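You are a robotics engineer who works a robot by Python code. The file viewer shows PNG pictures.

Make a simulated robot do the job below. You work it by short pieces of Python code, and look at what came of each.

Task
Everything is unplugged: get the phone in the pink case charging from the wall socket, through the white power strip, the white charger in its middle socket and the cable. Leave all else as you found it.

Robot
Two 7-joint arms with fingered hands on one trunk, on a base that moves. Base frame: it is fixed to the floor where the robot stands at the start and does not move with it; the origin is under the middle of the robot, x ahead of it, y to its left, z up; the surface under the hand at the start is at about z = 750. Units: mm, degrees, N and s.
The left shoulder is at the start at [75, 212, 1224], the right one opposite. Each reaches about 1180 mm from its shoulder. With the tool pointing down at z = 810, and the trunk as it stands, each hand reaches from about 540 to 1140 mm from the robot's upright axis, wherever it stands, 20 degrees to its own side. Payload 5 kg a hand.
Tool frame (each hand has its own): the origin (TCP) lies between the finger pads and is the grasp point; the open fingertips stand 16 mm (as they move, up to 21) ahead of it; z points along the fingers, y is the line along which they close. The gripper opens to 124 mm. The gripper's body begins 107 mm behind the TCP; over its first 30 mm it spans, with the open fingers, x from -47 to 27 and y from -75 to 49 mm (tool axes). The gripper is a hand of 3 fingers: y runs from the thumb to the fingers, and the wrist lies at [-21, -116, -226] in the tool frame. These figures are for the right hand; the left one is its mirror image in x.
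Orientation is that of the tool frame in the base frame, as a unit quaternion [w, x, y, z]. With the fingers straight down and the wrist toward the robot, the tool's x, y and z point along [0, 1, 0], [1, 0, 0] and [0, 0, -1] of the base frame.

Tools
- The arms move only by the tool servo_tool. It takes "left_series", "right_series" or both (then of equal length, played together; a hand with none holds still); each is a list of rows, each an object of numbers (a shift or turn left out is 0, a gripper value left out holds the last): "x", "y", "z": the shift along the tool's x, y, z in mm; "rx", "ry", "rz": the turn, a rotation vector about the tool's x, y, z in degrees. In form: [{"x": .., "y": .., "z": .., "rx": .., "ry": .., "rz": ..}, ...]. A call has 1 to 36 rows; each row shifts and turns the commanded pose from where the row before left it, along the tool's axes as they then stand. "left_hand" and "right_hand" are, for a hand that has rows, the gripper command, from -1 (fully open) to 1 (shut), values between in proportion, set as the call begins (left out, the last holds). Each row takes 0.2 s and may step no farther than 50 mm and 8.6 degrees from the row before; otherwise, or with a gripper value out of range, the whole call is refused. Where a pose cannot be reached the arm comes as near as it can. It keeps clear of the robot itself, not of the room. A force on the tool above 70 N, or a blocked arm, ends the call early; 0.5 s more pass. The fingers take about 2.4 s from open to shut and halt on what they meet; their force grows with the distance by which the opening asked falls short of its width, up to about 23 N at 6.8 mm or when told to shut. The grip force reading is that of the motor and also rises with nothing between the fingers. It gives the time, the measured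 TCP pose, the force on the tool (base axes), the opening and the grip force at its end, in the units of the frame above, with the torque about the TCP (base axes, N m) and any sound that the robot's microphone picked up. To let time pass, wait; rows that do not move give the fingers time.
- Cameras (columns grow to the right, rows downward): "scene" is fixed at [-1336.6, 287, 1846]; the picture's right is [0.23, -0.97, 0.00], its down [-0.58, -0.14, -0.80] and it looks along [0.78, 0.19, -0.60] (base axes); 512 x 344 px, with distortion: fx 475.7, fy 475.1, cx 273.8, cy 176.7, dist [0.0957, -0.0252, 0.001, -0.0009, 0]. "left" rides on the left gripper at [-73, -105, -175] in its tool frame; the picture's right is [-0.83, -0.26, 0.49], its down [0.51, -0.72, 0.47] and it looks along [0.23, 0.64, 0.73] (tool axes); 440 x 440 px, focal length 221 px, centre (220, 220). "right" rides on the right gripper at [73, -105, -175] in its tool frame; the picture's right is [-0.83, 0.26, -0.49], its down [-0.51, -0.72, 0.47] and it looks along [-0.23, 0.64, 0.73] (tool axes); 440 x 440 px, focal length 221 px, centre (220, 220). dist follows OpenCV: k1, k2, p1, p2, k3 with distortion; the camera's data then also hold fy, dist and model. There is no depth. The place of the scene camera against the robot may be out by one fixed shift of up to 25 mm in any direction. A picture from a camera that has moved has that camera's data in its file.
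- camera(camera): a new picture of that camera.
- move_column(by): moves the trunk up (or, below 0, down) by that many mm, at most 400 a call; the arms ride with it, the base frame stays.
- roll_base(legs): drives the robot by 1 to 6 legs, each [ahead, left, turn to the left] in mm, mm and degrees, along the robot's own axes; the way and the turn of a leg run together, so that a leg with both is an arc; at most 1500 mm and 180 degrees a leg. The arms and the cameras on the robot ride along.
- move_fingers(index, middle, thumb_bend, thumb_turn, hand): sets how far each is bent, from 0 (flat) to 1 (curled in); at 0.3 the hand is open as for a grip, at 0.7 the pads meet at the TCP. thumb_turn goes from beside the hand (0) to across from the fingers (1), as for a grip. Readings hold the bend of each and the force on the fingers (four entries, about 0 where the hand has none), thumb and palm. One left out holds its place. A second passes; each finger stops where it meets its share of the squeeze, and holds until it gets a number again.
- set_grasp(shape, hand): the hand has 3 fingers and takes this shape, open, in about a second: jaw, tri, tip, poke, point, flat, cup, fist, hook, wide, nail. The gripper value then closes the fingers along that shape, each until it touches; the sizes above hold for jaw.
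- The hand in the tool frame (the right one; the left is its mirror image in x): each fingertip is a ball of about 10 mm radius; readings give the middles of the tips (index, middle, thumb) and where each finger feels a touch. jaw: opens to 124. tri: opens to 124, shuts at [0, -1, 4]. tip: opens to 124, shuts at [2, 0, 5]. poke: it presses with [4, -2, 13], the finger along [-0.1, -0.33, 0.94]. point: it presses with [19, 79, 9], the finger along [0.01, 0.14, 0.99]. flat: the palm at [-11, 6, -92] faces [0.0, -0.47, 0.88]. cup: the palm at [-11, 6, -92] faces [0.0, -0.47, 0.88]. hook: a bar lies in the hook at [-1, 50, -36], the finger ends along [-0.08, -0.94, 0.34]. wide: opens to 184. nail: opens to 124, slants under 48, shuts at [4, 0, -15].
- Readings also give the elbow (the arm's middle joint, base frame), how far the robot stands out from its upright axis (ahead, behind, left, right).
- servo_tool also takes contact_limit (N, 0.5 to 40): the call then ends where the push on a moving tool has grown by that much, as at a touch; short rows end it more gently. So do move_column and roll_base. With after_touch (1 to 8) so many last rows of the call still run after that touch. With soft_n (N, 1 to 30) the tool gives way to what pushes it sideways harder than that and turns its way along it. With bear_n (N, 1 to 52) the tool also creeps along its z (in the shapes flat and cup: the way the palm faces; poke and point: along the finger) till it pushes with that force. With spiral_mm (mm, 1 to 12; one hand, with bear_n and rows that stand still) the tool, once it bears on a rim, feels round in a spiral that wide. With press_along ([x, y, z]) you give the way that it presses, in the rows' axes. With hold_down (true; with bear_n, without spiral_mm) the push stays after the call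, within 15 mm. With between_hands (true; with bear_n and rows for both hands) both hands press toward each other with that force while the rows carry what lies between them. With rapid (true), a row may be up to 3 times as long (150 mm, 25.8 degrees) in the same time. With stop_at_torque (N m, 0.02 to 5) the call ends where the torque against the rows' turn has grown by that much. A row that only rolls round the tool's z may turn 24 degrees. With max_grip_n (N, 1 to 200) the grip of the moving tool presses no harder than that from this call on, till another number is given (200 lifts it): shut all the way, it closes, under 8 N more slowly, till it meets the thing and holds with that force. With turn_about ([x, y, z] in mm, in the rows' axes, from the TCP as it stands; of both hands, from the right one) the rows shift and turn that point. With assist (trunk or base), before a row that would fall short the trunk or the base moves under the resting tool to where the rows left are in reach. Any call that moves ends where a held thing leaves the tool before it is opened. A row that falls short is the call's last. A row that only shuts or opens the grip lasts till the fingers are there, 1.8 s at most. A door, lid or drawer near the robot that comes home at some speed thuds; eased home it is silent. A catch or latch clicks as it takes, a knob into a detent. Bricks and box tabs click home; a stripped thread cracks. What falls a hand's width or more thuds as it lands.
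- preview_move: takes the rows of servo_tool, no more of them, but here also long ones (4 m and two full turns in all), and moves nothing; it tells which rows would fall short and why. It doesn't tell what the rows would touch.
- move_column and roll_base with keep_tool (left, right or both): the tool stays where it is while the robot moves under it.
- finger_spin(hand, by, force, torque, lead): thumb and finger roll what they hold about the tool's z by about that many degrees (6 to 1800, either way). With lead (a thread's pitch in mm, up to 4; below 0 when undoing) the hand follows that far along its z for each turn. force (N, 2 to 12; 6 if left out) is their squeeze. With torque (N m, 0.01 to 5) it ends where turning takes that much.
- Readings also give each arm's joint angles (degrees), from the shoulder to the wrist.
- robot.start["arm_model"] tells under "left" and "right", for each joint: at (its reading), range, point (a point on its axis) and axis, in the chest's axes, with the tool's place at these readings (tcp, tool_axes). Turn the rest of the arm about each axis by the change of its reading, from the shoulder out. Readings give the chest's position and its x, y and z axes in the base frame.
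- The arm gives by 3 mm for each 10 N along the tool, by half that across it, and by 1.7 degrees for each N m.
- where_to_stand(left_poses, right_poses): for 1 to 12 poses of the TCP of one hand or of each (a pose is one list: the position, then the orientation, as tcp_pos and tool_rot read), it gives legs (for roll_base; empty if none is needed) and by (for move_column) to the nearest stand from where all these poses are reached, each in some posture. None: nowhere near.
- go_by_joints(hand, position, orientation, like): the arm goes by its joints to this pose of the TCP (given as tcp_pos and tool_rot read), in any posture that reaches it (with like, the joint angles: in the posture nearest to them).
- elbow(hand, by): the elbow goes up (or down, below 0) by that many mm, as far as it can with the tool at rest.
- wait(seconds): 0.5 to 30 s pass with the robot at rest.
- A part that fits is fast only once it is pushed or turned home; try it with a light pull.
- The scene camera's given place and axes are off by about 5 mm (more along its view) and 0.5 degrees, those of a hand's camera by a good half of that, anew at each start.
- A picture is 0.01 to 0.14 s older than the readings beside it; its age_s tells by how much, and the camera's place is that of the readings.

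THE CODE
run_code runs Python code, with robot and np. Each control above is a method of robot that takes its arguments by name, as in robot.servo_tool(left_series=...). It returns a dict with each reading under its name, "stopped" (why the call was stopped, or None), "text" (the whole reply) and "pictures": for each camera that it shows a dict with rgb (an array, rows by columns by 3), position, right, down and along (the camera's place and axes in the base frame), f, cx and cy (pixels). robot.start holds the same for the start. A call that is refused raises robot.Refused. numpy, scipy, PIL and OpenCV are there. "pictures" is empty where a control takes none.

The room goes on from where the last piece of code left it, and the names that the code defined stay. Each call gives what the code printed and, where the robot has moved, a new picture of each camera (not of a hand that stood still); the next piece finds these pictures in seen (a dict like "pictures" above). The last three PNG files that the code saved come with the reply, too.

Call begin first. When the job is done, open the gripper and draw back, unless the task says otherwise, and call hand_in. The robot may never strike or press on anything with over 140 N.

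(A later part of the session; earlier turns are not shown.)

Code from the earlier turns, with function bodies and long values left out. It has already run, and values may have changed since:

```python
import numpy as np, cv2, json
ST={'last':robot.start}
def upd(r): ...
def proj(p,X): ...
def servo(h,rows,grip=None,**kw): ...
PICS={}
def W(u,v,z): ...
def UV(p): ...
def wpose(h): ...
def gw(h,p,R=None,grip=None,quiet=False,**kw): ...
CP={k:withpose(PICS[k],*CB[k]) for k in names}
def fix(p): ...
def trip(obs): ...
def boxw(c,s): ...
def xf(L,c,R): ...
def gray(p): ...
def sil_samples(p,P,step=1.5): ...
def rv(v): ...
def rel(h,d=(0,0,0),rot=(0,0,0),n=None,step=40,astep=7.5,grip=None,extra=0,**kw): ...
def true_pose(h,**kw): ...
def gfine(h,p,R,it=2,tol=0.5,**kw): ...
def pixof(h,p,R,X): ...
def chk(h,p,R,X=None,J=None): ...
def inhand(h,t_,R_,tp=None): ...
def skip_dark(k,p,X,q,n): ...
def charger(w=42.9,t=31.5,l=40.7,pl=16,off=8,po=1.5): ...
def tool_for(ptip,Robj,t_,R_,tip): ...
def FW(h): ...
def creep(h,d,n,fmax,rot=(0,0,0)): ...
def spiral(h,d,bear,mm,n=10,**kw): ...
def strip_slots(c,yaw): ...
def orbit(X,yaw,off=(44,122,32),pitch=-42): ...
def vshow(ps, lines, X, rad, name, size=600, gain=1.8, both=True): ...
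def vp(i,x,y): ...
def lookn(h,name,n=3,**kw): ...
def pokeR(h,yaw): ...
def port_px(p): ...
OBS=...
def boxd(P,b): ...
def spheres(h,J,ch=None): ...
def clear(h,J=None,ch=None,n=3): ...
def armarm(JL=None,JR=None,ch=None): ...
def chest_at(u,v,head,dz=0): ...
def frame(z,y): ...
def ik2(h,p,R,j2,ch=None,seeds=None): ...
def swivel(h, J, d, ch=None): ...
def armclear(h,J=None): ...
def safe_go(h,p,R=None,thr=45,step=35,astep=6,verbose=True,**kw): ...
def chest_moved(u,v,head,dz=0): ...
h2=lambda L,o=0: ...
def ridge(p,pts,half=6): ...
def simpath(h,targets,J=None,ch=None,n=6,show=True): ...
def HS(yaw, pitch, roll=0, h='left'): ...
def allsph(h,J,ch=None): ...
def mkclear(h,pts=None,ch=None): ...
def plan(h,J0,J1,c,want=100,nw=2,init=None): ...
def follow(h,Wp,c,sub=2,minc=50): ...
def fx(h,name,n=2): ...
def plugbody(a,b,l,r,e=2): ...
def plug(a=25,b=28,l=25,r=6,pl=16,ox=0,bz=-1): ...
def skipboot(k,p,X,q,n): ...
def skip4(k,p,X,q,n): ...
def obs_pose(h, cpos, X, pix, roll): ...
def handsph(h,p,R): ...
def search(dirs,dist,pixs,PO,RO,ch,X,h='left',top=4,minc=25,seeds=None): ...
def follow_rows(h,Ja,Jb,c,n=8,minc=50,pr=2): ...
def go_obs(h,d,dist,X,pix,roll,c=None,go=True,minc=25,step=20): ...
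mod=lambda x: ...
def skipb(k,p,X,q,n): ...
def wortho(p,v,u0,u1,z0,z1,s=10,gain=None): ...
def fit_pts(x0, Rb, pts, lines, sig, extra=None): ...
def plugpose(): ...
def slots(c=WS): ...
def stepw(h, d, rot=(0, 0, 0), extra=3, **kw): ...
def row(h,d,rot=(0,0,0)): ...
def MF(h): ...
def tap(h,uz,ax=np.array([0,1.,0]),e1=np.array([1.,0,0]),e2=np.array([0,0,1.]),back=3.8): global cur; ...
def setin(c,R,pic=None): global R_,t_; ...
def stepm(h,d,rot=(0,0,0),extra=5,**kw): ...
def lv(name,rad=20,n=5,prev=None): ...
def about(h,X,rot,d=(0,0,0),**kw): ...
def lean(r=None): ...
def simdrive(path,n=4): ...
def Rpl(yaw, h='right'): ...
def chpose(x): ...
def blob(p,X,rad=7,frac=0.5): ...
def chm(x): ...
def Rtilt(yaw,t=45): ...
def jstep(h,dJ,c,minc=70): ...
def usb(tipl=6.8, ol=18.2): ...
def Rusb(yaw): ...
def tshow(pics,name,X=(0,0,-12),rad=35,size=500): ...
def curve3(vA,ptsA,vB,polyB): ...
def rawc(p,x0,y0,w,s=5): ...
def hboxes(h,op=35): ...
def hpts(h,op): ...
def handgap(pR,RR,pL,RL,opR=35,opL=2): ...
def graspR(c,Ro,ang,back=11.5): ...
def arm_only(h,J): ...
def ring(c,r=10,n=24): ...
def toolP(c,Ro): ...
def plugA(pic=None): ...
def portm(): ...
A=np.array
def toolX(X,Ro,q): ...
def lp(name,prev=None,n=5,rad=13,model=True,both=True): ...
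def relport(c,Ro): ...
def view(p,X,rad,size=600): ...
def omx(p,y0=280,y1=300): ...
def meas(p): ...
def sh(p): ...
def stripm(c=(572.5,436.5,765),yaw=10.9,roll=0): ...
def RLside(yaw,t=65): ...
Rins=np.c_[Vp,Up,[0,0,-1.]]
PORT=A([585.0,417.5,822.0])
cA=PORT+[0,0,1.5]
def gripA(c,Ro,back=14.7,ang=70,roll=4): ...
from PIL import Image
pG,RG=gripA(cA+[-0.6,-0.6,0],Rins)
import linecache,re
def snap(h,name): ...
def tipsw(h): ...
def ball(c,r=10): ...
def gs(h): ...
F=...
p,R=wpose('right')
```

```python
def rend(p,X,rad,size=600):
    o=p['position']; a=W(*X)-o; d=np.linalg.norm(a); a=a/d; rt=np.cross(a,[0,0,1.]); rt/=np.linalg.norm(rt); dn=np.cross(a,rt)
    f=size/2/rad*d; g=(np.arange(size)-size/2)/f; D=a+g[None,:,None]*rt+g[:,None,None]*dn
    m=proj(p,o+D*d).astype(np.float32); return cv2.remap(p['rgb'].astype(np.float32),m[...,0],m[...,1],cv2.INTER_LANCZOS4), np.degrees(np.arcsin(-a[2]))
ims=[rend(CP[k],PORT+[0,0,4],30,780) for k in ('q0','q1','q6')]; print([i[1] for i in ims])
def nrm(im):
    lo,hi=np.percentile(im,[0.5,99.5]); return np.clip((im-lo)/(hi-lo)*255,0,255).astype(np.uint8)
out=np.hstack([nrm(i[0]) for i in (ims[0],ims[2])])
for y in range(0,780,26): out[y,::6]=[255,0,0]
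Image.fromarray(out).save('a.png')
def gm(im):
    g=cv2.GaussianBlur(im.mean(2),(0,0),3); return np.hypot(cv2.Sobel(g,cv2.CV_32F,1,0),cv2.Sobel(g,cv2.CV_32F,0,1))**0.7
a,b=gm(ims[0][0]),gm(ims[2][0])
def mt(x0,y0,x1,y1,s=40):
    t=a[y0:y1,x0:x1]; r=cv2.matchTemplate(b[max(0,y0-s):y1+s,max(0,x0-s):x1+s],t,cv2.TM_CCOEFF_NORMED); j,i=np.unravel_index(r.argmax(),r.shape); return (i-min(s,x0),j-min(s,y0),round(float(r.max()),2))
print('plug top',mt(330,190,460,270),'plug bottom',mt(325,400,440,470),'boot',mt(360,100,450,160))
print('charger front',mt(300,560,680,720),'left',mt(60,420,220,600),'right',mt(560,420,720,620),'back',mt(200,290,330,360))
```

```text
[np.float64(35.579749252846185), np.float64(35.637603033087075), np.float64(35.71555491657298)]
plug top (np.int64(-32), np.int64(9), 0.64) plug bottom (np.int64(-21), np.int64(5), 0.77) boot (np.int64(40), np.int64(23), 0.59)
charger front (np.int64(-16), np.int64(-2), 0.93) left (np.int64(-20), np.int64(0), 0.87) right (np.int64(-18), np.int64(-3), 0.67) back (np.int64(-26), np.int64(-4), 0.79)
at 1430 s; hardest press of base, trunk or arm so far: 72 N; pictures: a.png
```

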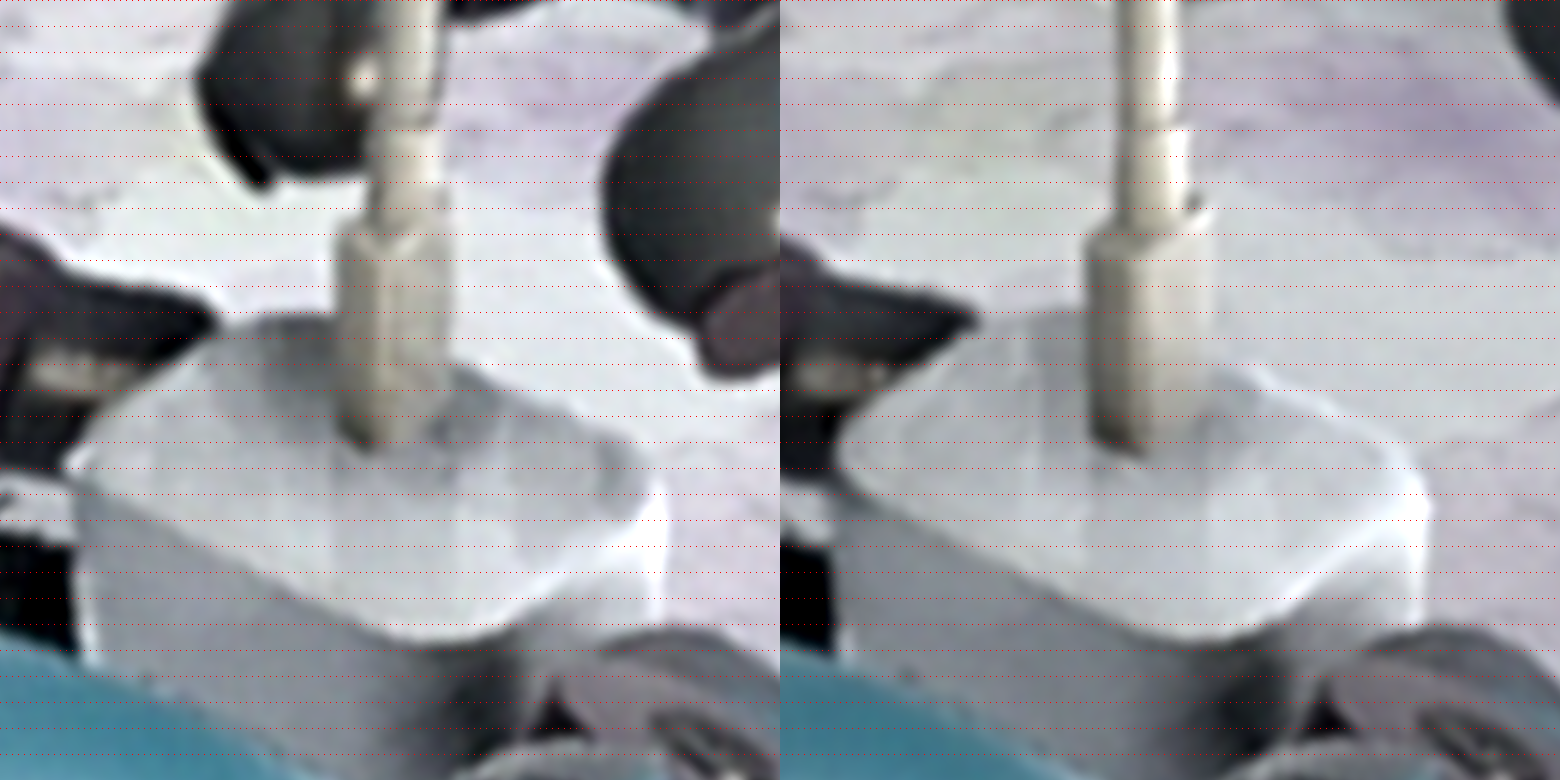

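```python
print(OBS)
im=np.hstack([cv2.resize(np.clip(CP[k]['rgb']*1.8,0,255).astype(np.uint8),(880,880),interpolation=cv2.INTER_CUBIC) for k in ('q6','q6r')]); Image.fromarray(im).save('b.png')
vshow([CP['q6'],CP['q6r']],[],(483,412,787),45,'a.png',size=800,gain=None,both=False)
```

```text
{'table': ([300, -555, 660], [840, 562, 752]), 'flap': ([245, 535, 600], [320, 620, 745]), 'leg': ([315, 515, 0], [365, 560, 700]), 'cab': ([-1100, 595, 0], [-165, 1050, 812]), 'bottle': ([-315, 865, 800], [-205, 950, 1075]), 'lwall': ([-2000, 1045, 0], [900, 1200, 2500]), 'bwall': ([842, -2000, 0], [1000, 1200, 2500]), 'floor': ([-3000, -3000, -100], [3000, 3000, 0]), 'strip': ([455, 375, 750], [690, 465, 783]), 'charger': ([558, 398, 750], [610, 442, 850])}
at 1430 s; hardest press of base, trunk or arm so far: 72 N; pictures: b.png, a.png
```

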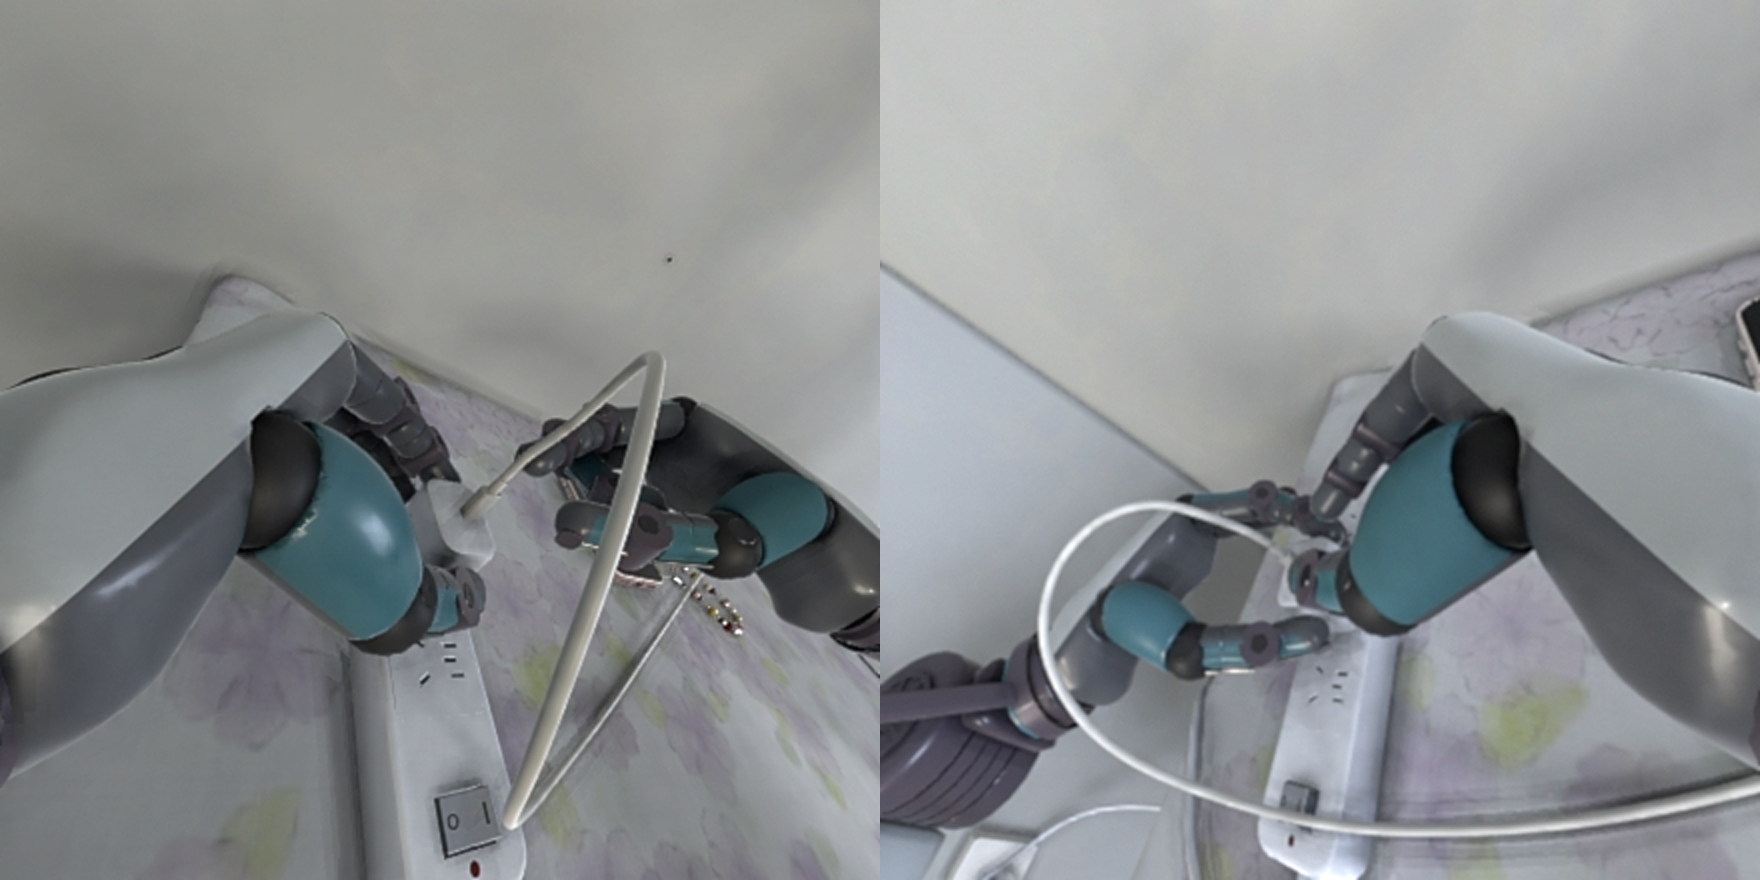

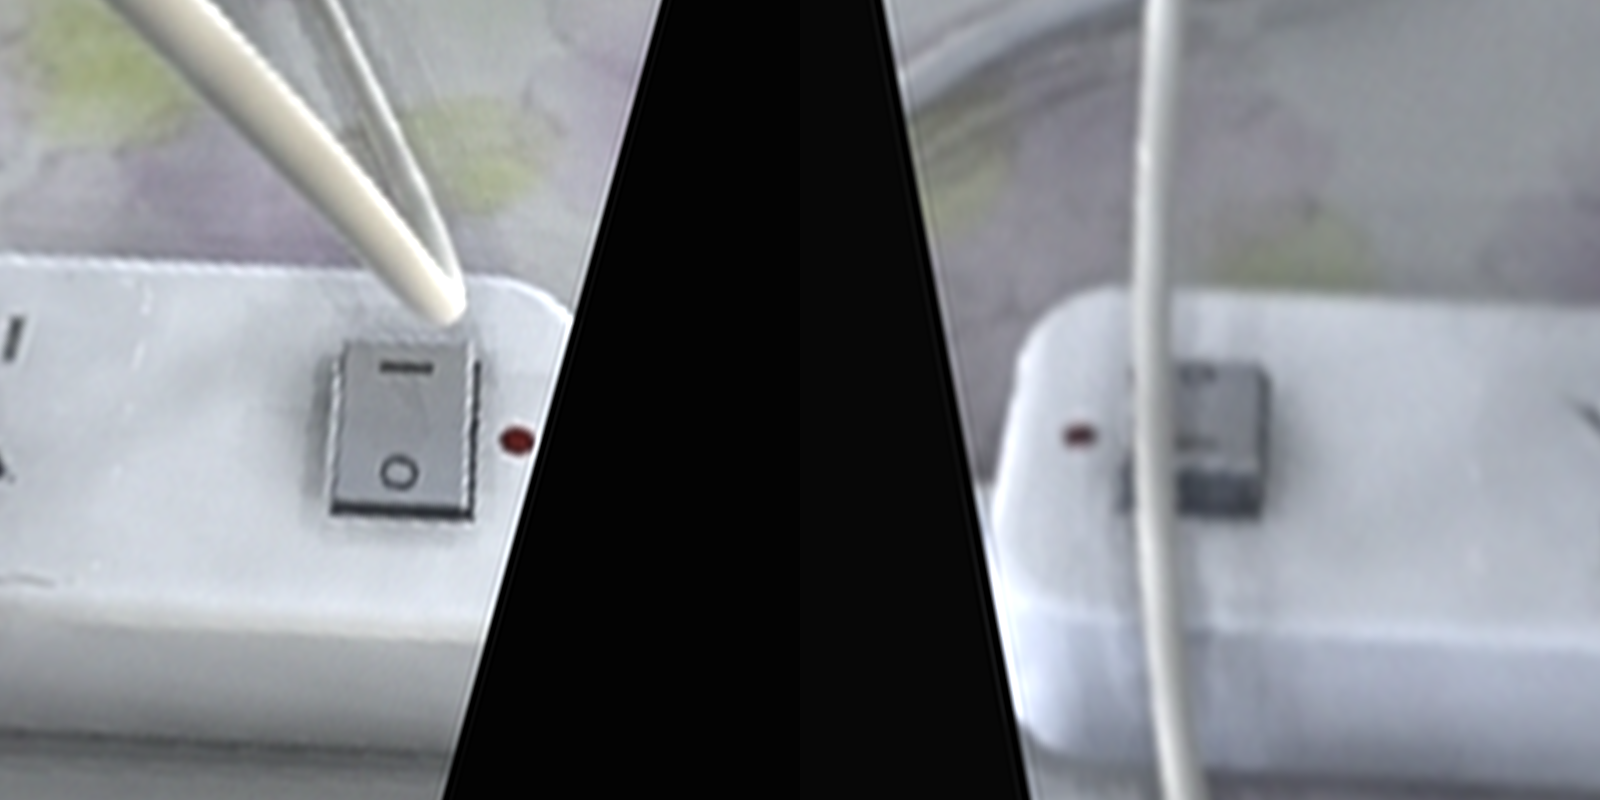

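```python
print('I',trip([vp(0,406,368),vp(1,1192,443)]),'O',trip([vp(0,399,472),vp(1,1195,375)]),'LED',trip([vp(0,517,440),vp(1,1079,434)]))
print('corner -v,+u',trip([vp(0,346,343),vp(1,1262,470)]))
ptsL=[(500,485),(560,437),(620,385),(648,357),(655,400),(632,490),(605,570),(575,660),(545,740),(520,805),(512,823)]
polyR=[(1285,556),(1230,522),(1170,505),(1120,510),(1075,540),(1047,600),(1050,670),(1090,730),(1150,775),(1230,808),(1320,825),(1450,833),(1600,820),(1758,790)]
CV=curve3(CP['q6'],[(x/2-.25,y/2-.25) for x,y in ptsL],CP['q6r'],[((x-880)/2-.25,y/2-.25) for x,y in polyR])
CV2=curve3(CP['q6'],[(x/2-.25,y/2-.25) for x,y in [(545,790),(570,755)]],CP['q6r'],[((x-880)/2-.25,y/2-.25) for x,y in polyR[9:]])
```

```text
I (array([483.23, 406.45, 785.86]), [0.0, 0.0]) O (array([481.43, 419.18, 783.38]), [0.4, 0.4]) LED (array([469.4 , 410.27, 780.3 ]), [0.2, 0.2])
corner -v,+u (array([491.16, 403.99, 785.76]), [0.4, 0.4])
(249.75, 242.25) [584.6  418.84 847.37] 0.0
(279.75, 218.25) [582.5  416.33 882.31] 0.0
(309.75, 192.25) [572.48 423.95 914.84] 0.0
(323.75, 178.25) [549.2  446.81 930.64] 0.72
(327.25, 199.75) [571.02 408.8  916.84] 0.0
(315.75, 244.75) [570.52 377.46 880.11] 0.02
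(302.25, 284.75) [500.23 464.34 905.78] 0.02
(287.25, 329.75) [490.17 462.11 890.72] 0.0
(272.25, 369.75) [524.4  299.23 718.65] 0.0
(259.75, 402.25) [475.33 448.05 851.66] 0.0
(255.75, 411.25) [473.56 442.72 841.58] 0.0
(272.25, 394.75) [490.26 366.45 777.2 ] 0.0
(284.75, 377.25) [506.85 326.16 759.58] 0.0
at 1430 s; hardest press of base, trunk or arm so far: 72 N; pictures: none, as the robot has not moved
```

```python
CORD=A([[584.6,418.8,847],[582.5,418,882],[572,424,915],[549,443,932],[520,458,925],[500,464,906],[490,462,891],[475,448,852],[473.5,442.7,841.6],[475,410,806],[490,366,777],[507,326,760],[555,240,752],[597,175,752],[617,150,752]])
def dens(P,n=8): return np.vstack([a+(b-a)*np.linspace(0,1,n)[:,None] for a,b in zip(P,P[1:])])
CD=dens(CORD)
def cordgap(h,p,R,op=2,skip=0):
    P=(CD-p)@R; return [int(boxd(P,b).min()) for b in hboxes(h,op)[skip:]]
SW=A([484.0,406.0,796.5])
pL,RL=wpose('left')
for t in (25,35,45):
  for yaw in (8,-10):
    R=Rtilt(yaw,t); p=SW-R@A([5,1.3,3.6]); print(t,yaw,cordgap('right',p,R),handgap(p,R,pL,RL,2,37))
    J=simpath('right',[(A([585,335,885.]),wpose('right')[1]),(p+[15,-35,55],R),(p,R)]); print(armarm(JR=J))
```

```text
25 8 [0, 7, 28, 39, 51, 133, 131] (np.float64(19.269415348464744), 1)
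[585. 335. 885.] [ 56.  13. -55.  85.  58. -26.  58.] err 0.0 elb [ 214. -229.  929.] worst (87, 'table', 'hand')
[498.56 364.83 852.65] [ 60.   6. -64.  97.  15. -71.  72.] err 0.0 elb [ 239. -164.  941.] worst (107, 'charger', 'hand')
[483.56 399.83 797.65] [ 57.   2. -67.  91.  11. -66.  74.] err 0.0 elb [ 220. -136.  926.] worst (63, 'charger', 'hand')
(113, 'hand', 'hand')
25 -10 [0, 5, 25, 35, 67, 121, 128] (np.float64(27.230451060176485), 1)
[585. 335. 885.] [ 56.  13. -55.  85.  58. -26.  58.] err 0.0 elb [ 214. -229.  929.] worst (87, 'table', 'hand')
[496.67 365.26 852.65] [ 53.  -1. -60.  98.  -2. -82.  83.] err 0.0 elb [ 194. -112.  908.] worst (113, 'charger', 'hand')
[481.67 400.26 797.65] [ 51.  -3. -63.  91.  -6. -77.  86.] err 0.0 elb [175. -90. 899.] worst (73, 'strip', 'hand')
(100, 'cam', 'cam')
35 8 [0, 9, 33, 46, 63, 145, 150] (np.float64(22.18007970669312), 1)
[585. 335. 885.] [ 56.  13. -55.  85.  58. -26.  58.] err 0.0 elb [ 214. -229.  929.] worst (87, 'table', 'hand')
[498.57 364.72 851.58] [ 56.   8. -60.  98.  17. -61.  72.] err 0.0 elb [ 210. -181.  919.] worst (109, 'charger', 'hand')
[483.57 399.72 796.58] [ 53.   4. -62.  92.  12. -56.  73.] err 0.0 elb [ 190. -152.  904.] worst (66, 'charger', 'hand')
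(125, 'hand', 'hand')
35 -10 [0, 7, 31, 42, 83, 135, 146] (np.float64(29.894495178121087), 1)
[585. 335. 885.] [ 56.  13. -55.  85.  58. -26.  58.] err 0.0 elb [ 214. -229.  929.] worst (87, 'table', 'hand')
[496.65 365.16 851.58] [ 47.   0. -55. 100.  -4. -72.  83.] err 0.0 elb [ 149. -123.  880.] worst (112, 'table', 'fore')
[481.65 400.16 796.58] [ 44.  -2. -58.  93.  -9. -66.  86.] err 0.0 elb [ 130. -101.  872.] worst (66, 'strip', 'hand')
(128, 'cam', 'cam')
45 8 [0, 6, 28, 46, 77, 160, 133] (np.float64(25.74632744674076), 1)
[585. 335. 885.] [ 56.  13. -55.  85.  58. -26.  58.] err 0.0 elb [ 214. -229.  929.] worst (87, 'table', 'hand')
[498.56 364.8  850.51] [ 51.   9. -56.  98.  21. -52.  71.] err 0.0 elb [ 181. -192.  900.] worst (110, 'charger', 'hand')
[483.56 399.8  795.51] [ 48.   5. -58.  91.  16. -46.  71.] err 0.0 elb [ 160. -162.  886.] worst (63, 'strip', 'hand')
(136, 'hand', 'hand')
45 -10 [0, 6, 29, 48, 82, 151, 156] (np.float64(32.524146324148994), 1)
[585. 335. 885.] [ 56.  13. -55.  85.  58. -26.  58.] err 0.0 elb [ 214. -229.  929.] worst (87, 'table', 'hand')
[496.66 365.24 850.51] [ 40.   0. -50. 101.  -4. -60.  82.] err 0.0 elb [ 101. -124.  857.] worst (107, 'table', 'fore')
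[481.66 400.24 795.51] [ 37.  -2. -52.  94. -10. -54.  85.] err 0.0 elb [  80. -101.  852.] worst (59, 'strip', 'hand')
(142, 'hand', 'hand')
at 1430 s; hardest press of base, trunk or arm so far: 72 N; pictures: none, as the robot has not moved
```

```python
safe_go('right',[590,335,888],contact_limit=4)
r=upd(robot.set_grasp(shape='poke',hand='right')); gs('right')
r=servo('right',[{}]*3,grip=1.0); gs('right')
RS=Rtilt(8,30); tip=A(ST['last']['right_fingertips'][0]); pS=SW-RS@tip; print(pS)
safe_go('right',pS+[18,-32,50],RS,step=20,astep=5)
print(FW('left'),wpose('left')[0])
```

```text
right uvz [590.45 335.42 890.  ] F [-0.8  -0.13 -0.2 ] M [0.02, -0.02, -0.03] w 18.3 g 0.0 stop: None
    err [0.45 0.42 2.  ] [0. 0. 0.] J [56.6, 13.2, -54.6, 84.8, 57.4, -26.8, 58.6] elbow [ 217.37 -230.85  932.5 ]
    clear [(118, 'table', 'hand'), (143, 'charger', 'hand'), (159, 'strip', 'hand')] worst arm 117 arm-arm (226, 'hand', 'hand')
right w 0.3 g 0.1 [0.1, 0.1, 0.0, 0.0, 0.1, 0.0] tips [[2.8, 8.4, 5.5], [-13.2, -3.4, -55.4], [15.3, -0.7, -43.8]] touch None F [ 0.4  -0.36 -0.5 ]
right w 0.3 g 0.0 [0.0, 0.0, 0.0, 0.1, 0.1, 0.0] tips [[4.7, 2.4, 4.3], [-13.0, -3.6, -56.5], [9.0, -4.3, -50.0]] touch None F [ 0.07 -0.3   0.47]
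[482.49 399.51 797.87]
right uvz [501.35 366.96 847.9 ] F [0.75 0.58 0.2 ] M [-0.05, -0.03, 0.01] w 0.3 g 0.0 stop: None
    err [ 0.87 -0.55  0.03] [-0.25  0.07 -0.1 ] J [58.2, 6.7, -62.8, 97.1, 16.0, -65.8, 72.6] elbow [ 230.11 -173.06  932.3 ]
    clear [(104, 'charger', 'hand'), (122, 'table', 'elbow'), (133, 'strip', 'hand')] worst arm 121 arm-arm (161, 'hand', 'hand')
[1.13 0.75 0.  ] [585.44 422.64 806.  ]
at 1440 s; hardest press of base, trunk or arm so far: 72 N; pictures: scene, right
```

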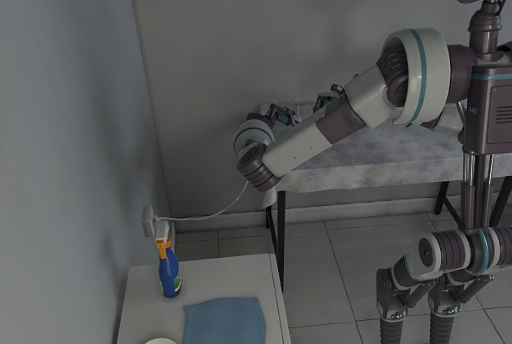

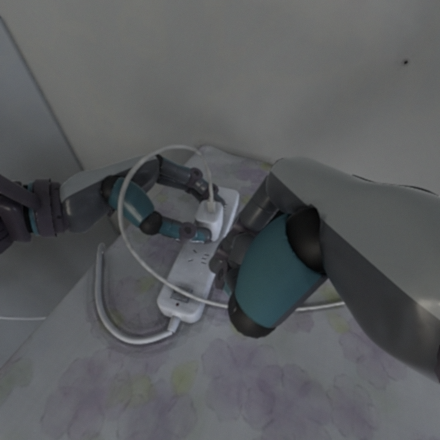

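```python
gw('right',pS+[14,-4,8],RS,step=10,contact_limit=3)
gw('right',pS+[0.5,0,4.5],RS,step=5,contact_limit=3)
lookn('left','s0',3,verbose=False); lookn('right','s0r',3,verbose=False)
T=tipsw('right'); print(T[0])
def sph(c,r,p):
    a=W(*c)-p['position']; a=UV(a/np.linalg.norm(a)*1000)/1000; e=np.cross(a,[0,0,1.]); e/=np.linalg.norm(e); f=np.cross(a,e); t=np.linspace(0,2*np.pi,33)
    return [c+r*(np.cos(t)[:,None]*e+np.sin(t)[:,None]*f)]
vshow([CP['s0'],CP['s0r']],sph(T[0],10,CP['s0'])+[A([T[0],T[0]-[0,0,15]])],(483,410,790),35,'a.png',size=700,gain=None,both=True)
```

```text
right uvz [495.37 393.61 804.9 ] F [-0.17  0.7  -0.4 ] M [0.01, 0.02, 0.02] w 0.3 g 0.1 stop: None
    err [-1.12 -1.89 -0.97] [ 0.19  0.1  -0.06] J [56.3, 4.1, -64.6, 91.7, 12.8, -61.3, 73.5] elbow [ 216.34 -150.98  921.8 ]
right uvz [483.55 402.28 803.  ] F [ 0.48  0.14 -0.4 ] M [-0.02, 0.01, 0.03] w 0.3 g 0.1 stop: None
    err [0.56 2.77 0.63] [ 0.19  0.1  -0.06] J [55.4, 3.5, -64.9, 92.3, 11.5, -61.9, 74.1] elbow [ 208.61 -144.8   913.7 ]
[485.07 408.77 801.64]
at 1443 s; hardest press of base, trunk or arm so far: 72 N; pictures: scene, right, a.png
```

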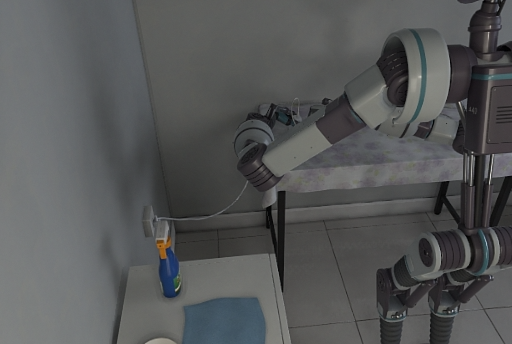

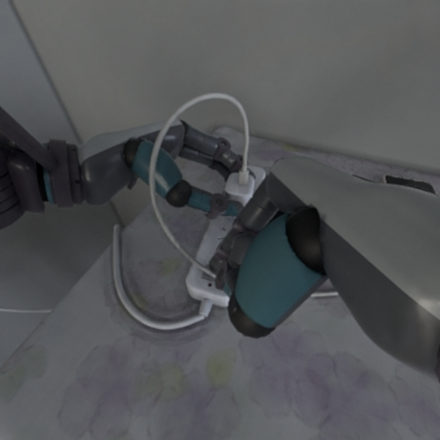

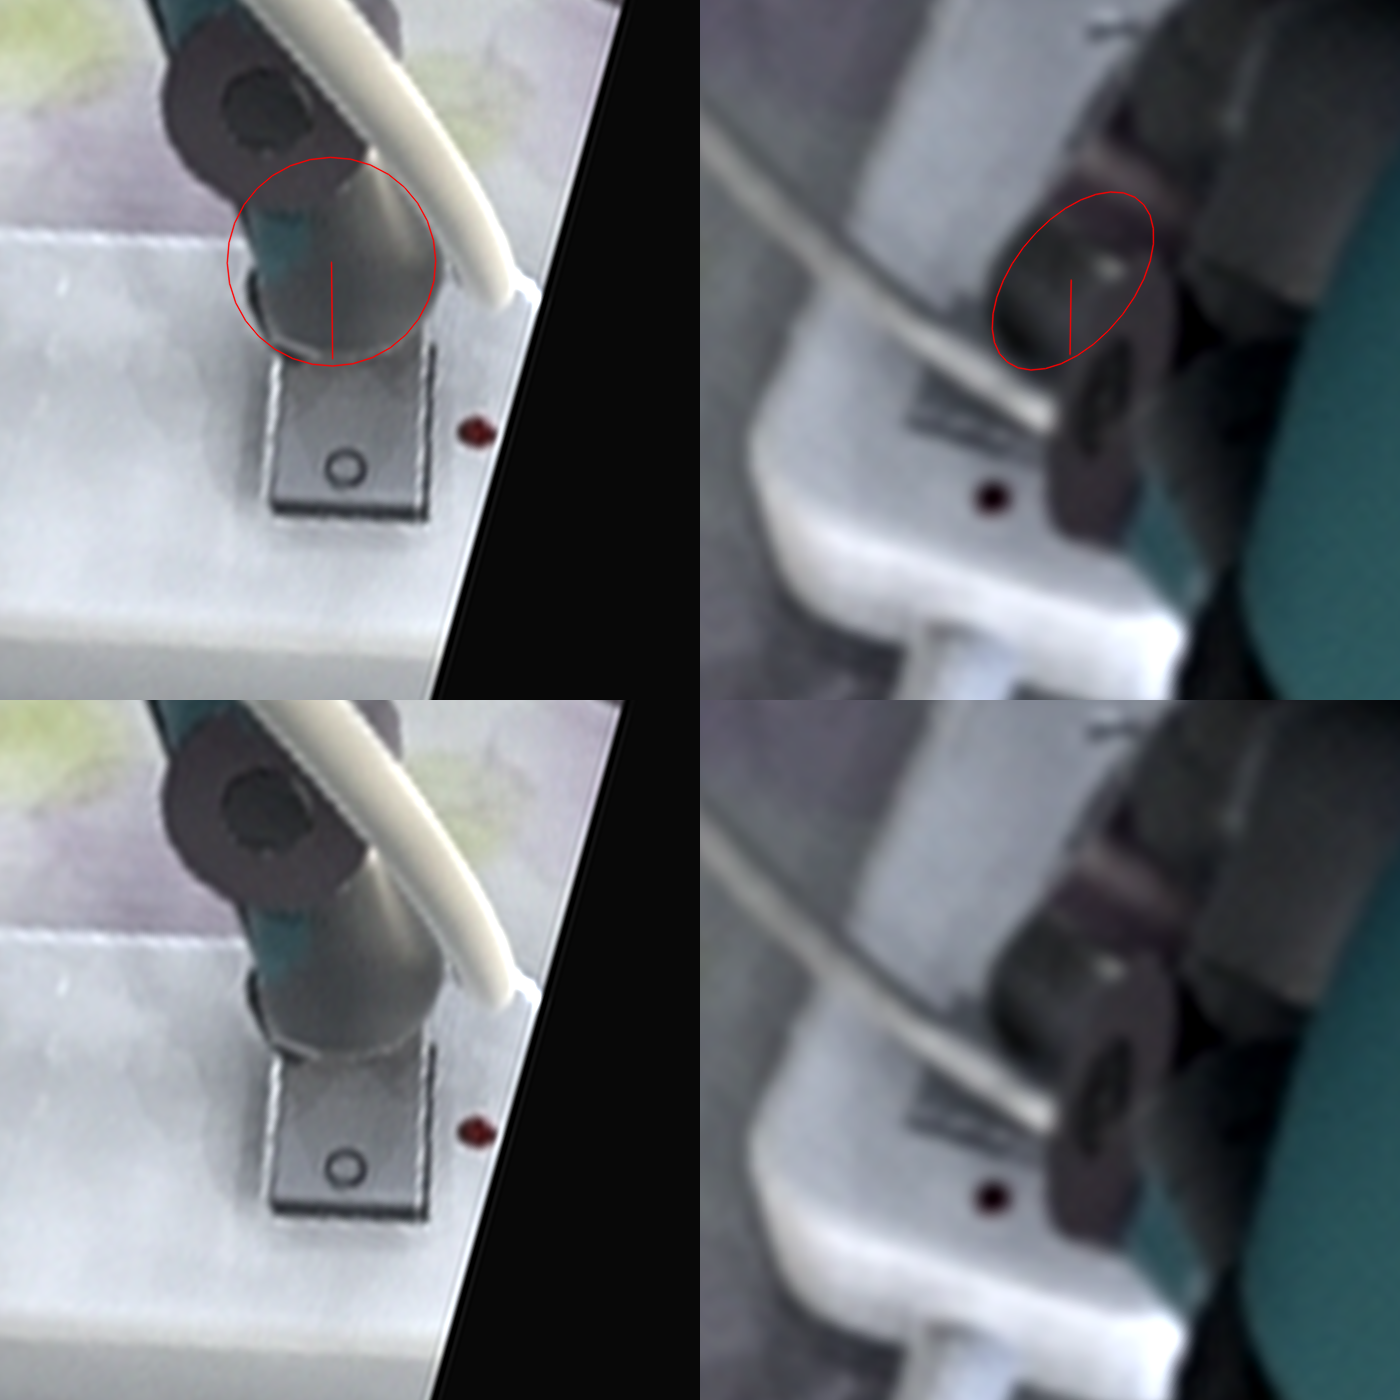

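```python
stepm('right',[0,-2.2,-1.5],extra=3)
prev=0
for i in range(14):
    F=stepm('right',[0,0,-1.0],extra=3); T=tipsw('right'); print('    tip',T[0].round(1),'L',FW('left'),[l for l in ST['last']['text'].split('\n') if 'sound' in l or 'hear' in l])
    if F[2]>8 or (prev>1.5 and F[2]<prev-1.2) or 'click' in ST['last']['text']: break
    prev=F[2]
lookn('left','s1',3,verbose=False); lookn('right','s1r',3,verbose=False)
vshow([CP['s1'],CP['s1r']],[],(483,410,790),35,'a.png',size=700,gain=2,both=False)
```

```text
[483.5  398.99 802.1 ] F [-0.06  0.17  0.26] M [-0.02, -0.0, -0.01] 0.3  
[482.36 397.92 801.  ] F [ 0.08 -0.25 -0.26] M [0.02, 0.02, 0.03] 0.3  
    tip [483.9 404.4 799.6] L [ 0.15  0.69 -0.5 ] []
[483.97 397.96 799.6 ] F [0.33 0.06 0.45] M [0.04, -0.01, 0.03] 0.3  
    tip [483.9 405.5 798.9] L [-0.22  0.83 -0.8 ] []
[483.68 398.6  797.5 ] F [-0.21  0.17  0.9 ] M [-0.03, 0.03, -0.02] 0.3  
    tip [483.7 404.  796. ] L [-0.14  0.48 -0.7 ] ['heard: click']
at 1447 s; hardest press of base, trunk or arm so far: 72 N; pictures: scene, right, a.png
```

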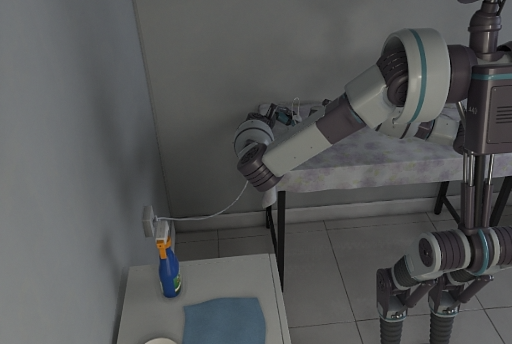

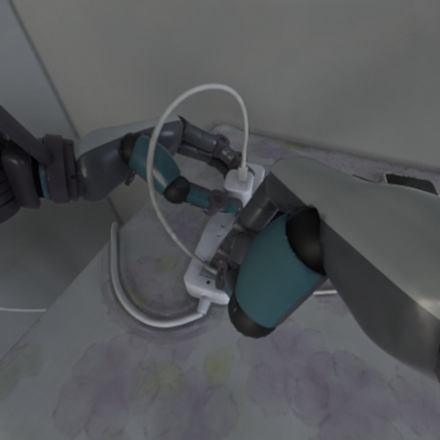

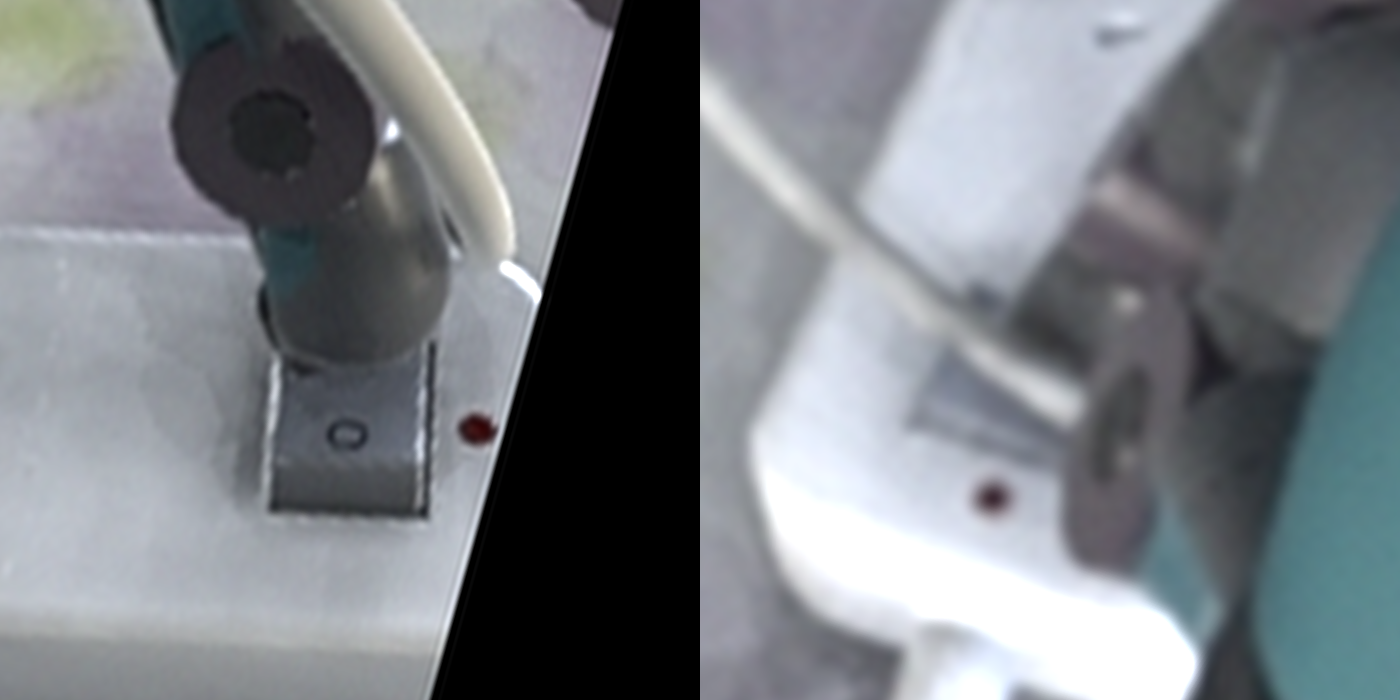

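```python
print(list(ST['last'].keys()))
gw('right',pS+[12,-5,10],RS,step=5,contact_limit=3)
gw('right',pS+[25,-45,60],RS,step=20)
upd(robot.wait(seconds=2))
lookn('left','s2',3,verbose=False); lookn('right','s2r',3,verbose=False)
vshow([CP['q6'],CP['s2'],CP['s2r']],[],(478,410,783),25,'a.png',size=550,gain=1.6,both=False)
for k in ('q6','s0','s1','s2'):
    q=proj(CP[k],W(469.4,410.3,780.3)); x,y=np.round(q).astype(int).ravel(); print(k,x,y,CP[k]['rgb'][y-1:y+2,x-1:x+2].reshape(-1,3).mean(0).round(),CP[k]['rgb'][y,x+8])
```

```text
['stopped', 'text', 'clock', 'left_tcp_pos', 'left_tool_rot', 'left_ft_force', 'left_mean force', 'left_moment', 'left_width', 'left_gripper_force', 'left_shape', 'left_bend', 'left_finger forces', 'left_fingertips', 'left_touch', 'left_joint angles', 'left_elbow', 'right_tcp_pos', 'right_tool_rot', 'right_ft_force', 'right_mean force', 'right_moment', 'right_width', 'right_gripper_force', 'right_shape', 'right_bend', 'right_finger forces', 'right_fingertips', 'right_joint angles', 'right_elbow', "right joints allow a turn about the tool's z of", 'trunk travel left (down, up)', 'robot x, y, heading', 'stands out', 'chest position', 'chest axes', 'heard', 'hardest press of base, trunk or arm so far', 'stops so far', 'pictures']
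right uvz [494.23 395.43 807.7 ] F [ 0.46  0.36 -0.1 ] M [-0.0, 0.02, 0.01] w 0.3 g 0.1 stop: None
    err [-0.26  0.92 -0.17] [-0.39 -0.51 -0.08] J [56.2, 3.8, -64.4, 92.1, 12.2, -62.2, 73.1] elbow [ 215.4  -148.07  918.3 ]
right uvz [506.94 353.57 858.7 ] F [-0.37  0.14 -0.1 ] M [0.01, 0.03, -0.04] w 0.3 g 0.0 stop: None
    err [-0.55 -0.94  0.83] [0.01 0.1  0.  ] J [58.6, 7.9, -61.6, 98.3, 17.8, -66.2, 71.5] elbow [ 230.02 -184.77  934.9 ]
q6 237 435 [35. 13. 13.] [89 92 96]
s0 238 434 [29.  8. 10.] [79 82 86]
s1 238 434 [27.  7.  8.] [76 77 81]
s2 238 435 [32. 10. 11.] [ 95  98 102]
at 1452 s; hardest press of base, trunk or arm so far: 72 N; pictures: scene, right, a.png
```

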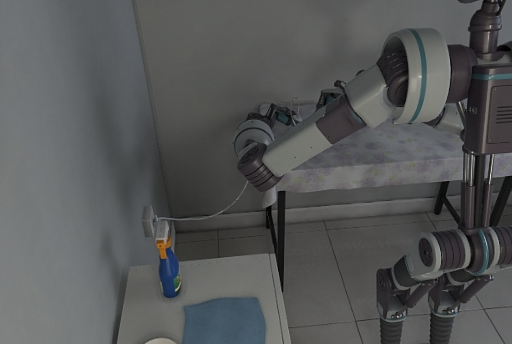

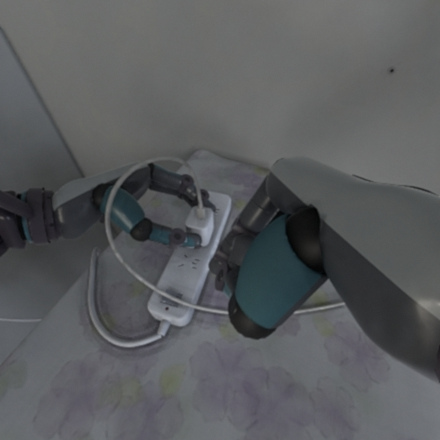

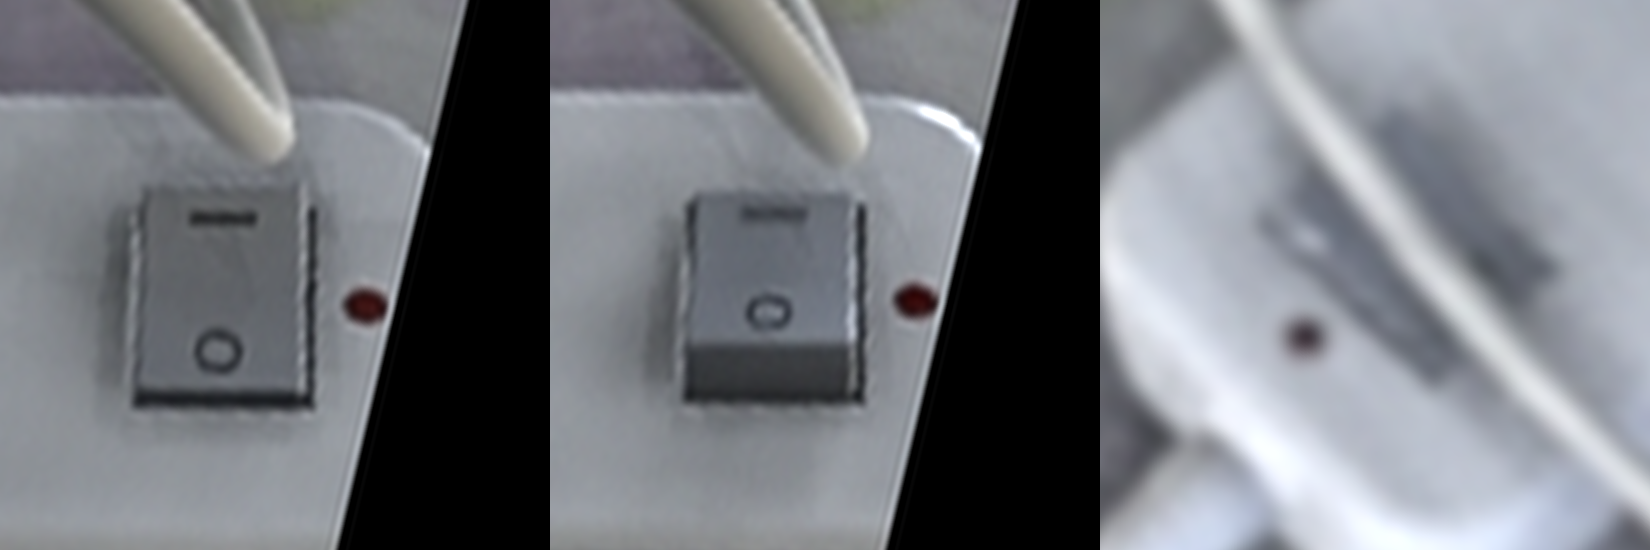

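```python
LOG=[]
def upd(r):
    if 'left_tcp_pos' in r:
        ST['last']=r
        if r.get('heard'): print('   >>> HEARD',r['heard'],'at',r['clock']); LOG.append((r['clock'],r['heard']))
    return r
for k,p in PICS.items():
    o=UV(p['position']); a=UV(A(p['along'])*100)
    if o[1]>620: print(k,p['hand'],o.round(),a.round())
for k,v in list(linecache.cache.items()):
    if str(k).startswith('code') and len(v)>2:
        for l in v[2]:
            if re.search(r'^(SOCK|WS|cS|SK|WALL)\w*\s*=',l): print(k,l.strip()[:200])
```

```text
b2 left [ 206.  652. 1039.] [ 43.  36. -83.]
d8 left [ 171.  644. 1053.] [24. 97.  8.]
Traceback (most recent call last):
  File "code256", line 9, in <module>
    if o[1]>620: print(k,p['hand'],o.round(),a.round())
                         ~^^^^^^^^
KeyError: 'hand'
at 1452 s; hardest press of base, trunk or arm so far: 72 N; pictures: none, as the robot has not moved
```

```python
ks=[]
for k,p in PICS.items():
    if 'position' not in p: continue
    o=UV(p['position']); a=UV(A(p['along'])*100)
    if o[1]>620: print(k,p.get('hand'),o.round(),a.round()); ks.append(k)
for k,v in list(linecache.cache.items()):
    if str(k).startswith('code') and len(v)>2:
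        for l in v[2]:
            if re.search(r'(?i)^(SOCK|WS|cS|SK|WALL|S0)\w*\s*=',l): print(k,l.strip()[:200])
```

```text
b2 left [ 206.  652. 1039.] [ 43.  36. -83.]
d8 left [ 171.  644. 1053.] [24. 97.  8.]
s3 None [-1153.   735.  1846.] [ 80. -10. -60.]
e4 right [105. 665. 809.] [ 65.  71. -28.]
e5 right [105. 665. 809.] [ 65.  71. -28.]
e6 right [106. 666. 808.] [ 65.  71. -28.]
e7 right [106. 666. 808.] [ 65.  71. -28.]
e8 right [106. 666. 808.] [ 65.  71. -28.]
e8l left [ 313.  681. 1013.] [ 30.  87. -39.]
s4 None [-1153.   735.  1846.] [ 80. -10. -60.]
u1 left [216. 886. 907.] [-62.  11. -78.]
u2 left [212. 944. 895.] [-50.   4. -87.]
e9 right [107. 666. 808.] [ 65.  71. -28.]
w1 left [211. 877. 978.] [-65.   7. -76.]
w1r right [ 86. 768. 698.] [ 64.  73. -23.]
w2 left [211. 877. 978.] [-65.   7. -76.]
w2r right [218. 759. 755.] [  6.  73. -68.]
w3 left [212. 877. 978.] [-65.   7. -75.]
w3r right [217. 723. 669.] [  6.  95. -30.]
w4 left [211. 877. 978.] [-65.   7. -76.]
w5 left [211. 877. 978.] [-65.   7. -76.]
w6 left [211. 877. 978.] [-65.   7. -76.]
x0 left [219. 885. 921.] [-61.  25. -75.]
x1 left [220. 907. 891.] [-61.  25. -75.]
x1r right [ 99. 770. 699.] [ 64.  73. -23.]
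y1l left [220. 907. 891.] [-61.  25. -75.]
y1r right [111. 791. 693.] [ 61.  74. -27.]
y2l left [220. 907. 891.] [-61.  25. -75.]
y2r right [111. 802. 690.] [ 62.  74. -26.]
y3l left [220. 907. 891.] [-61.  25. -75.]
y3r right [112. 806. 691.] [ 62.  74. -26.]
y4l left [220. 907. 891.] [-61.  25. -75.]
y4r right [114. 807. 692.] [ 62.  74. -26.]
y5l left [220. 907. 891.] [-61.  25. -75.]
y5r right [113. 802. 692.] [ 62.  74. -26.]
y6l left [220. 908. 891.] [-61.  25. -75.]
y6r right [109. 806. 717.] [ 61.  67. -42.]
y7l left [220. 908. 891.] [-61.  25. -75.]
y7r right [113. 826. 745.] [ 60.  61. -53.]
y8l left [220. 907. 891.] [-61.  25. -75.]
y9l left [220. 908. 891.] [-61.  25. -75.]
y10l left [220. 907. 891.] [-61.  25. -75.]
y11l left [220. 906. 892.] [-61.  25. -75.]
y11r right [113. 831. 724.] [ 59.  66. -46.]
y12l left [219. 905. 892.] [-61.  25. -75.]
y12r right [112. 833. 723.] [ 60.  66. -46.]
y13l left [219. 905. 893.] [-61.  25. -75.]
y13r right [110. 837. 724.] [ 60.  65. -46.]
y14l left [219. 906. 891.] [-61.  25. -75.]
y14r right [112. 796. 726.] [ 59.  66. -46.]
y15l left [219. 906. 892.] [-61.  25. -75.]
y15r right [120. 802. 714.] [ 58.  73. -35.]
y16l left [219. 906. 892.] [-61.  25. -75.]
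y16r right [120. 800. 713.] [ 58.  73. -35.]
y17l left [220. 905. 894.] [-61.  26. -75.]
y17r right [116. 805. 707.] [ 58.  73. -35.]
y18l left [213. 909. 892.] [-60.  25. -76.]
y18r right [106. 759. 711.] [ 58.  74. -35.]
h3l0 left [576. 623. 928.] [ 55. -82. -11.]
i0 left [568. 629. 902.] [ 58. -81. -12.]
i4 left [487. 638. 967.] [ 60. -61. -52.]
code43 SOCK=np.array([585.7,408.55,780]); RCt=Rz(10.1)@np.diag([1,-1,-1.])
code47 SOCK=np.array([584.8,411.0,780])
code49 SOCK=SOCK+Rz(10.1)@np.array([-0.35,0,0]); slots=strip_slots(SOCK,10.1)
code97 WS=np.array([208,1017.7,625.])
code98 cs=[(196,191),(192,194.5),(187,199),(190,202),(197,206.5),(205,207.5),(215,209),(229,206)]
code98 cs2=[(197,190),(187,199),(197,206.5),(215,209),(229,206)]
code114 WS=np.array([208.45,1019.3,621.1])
at 1452 s; hardest press of base, trunk or arm so far: 72 N; pictures: none, as the robot has not moved
```

```python
Wc=A([208.45,1019.3,630.])
def G(k): return CP[k] if k in CP else fix(PICS[k])
def sheet(ks,X,rad,name,size=450,cols=4):
    ims=[]
    for k in ks:
        im,_=rend(G(k),X,rad,size); im=nrm(im); cv2.putText(im,k,(5,18),0,0.6,(255,255,0),2); ims.append(im)
    while len(ims)%cols: ims.append(ims[0]*0)
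    Image.fromarray(np.vstack([np.hstack(ims[i:i+cols]) for i in range(0,len(ims),cols)])).save(name)
sheet(['d8','e8l','w2r','w3r','x1r','y1r','y10l','y13l','y14l','y17l','y18l','y18r'],Wc,70,'a.png')
```

```text
at 1452 s; hardest press of base, trunk or arm so far: 72 N; pictures: a.png
```

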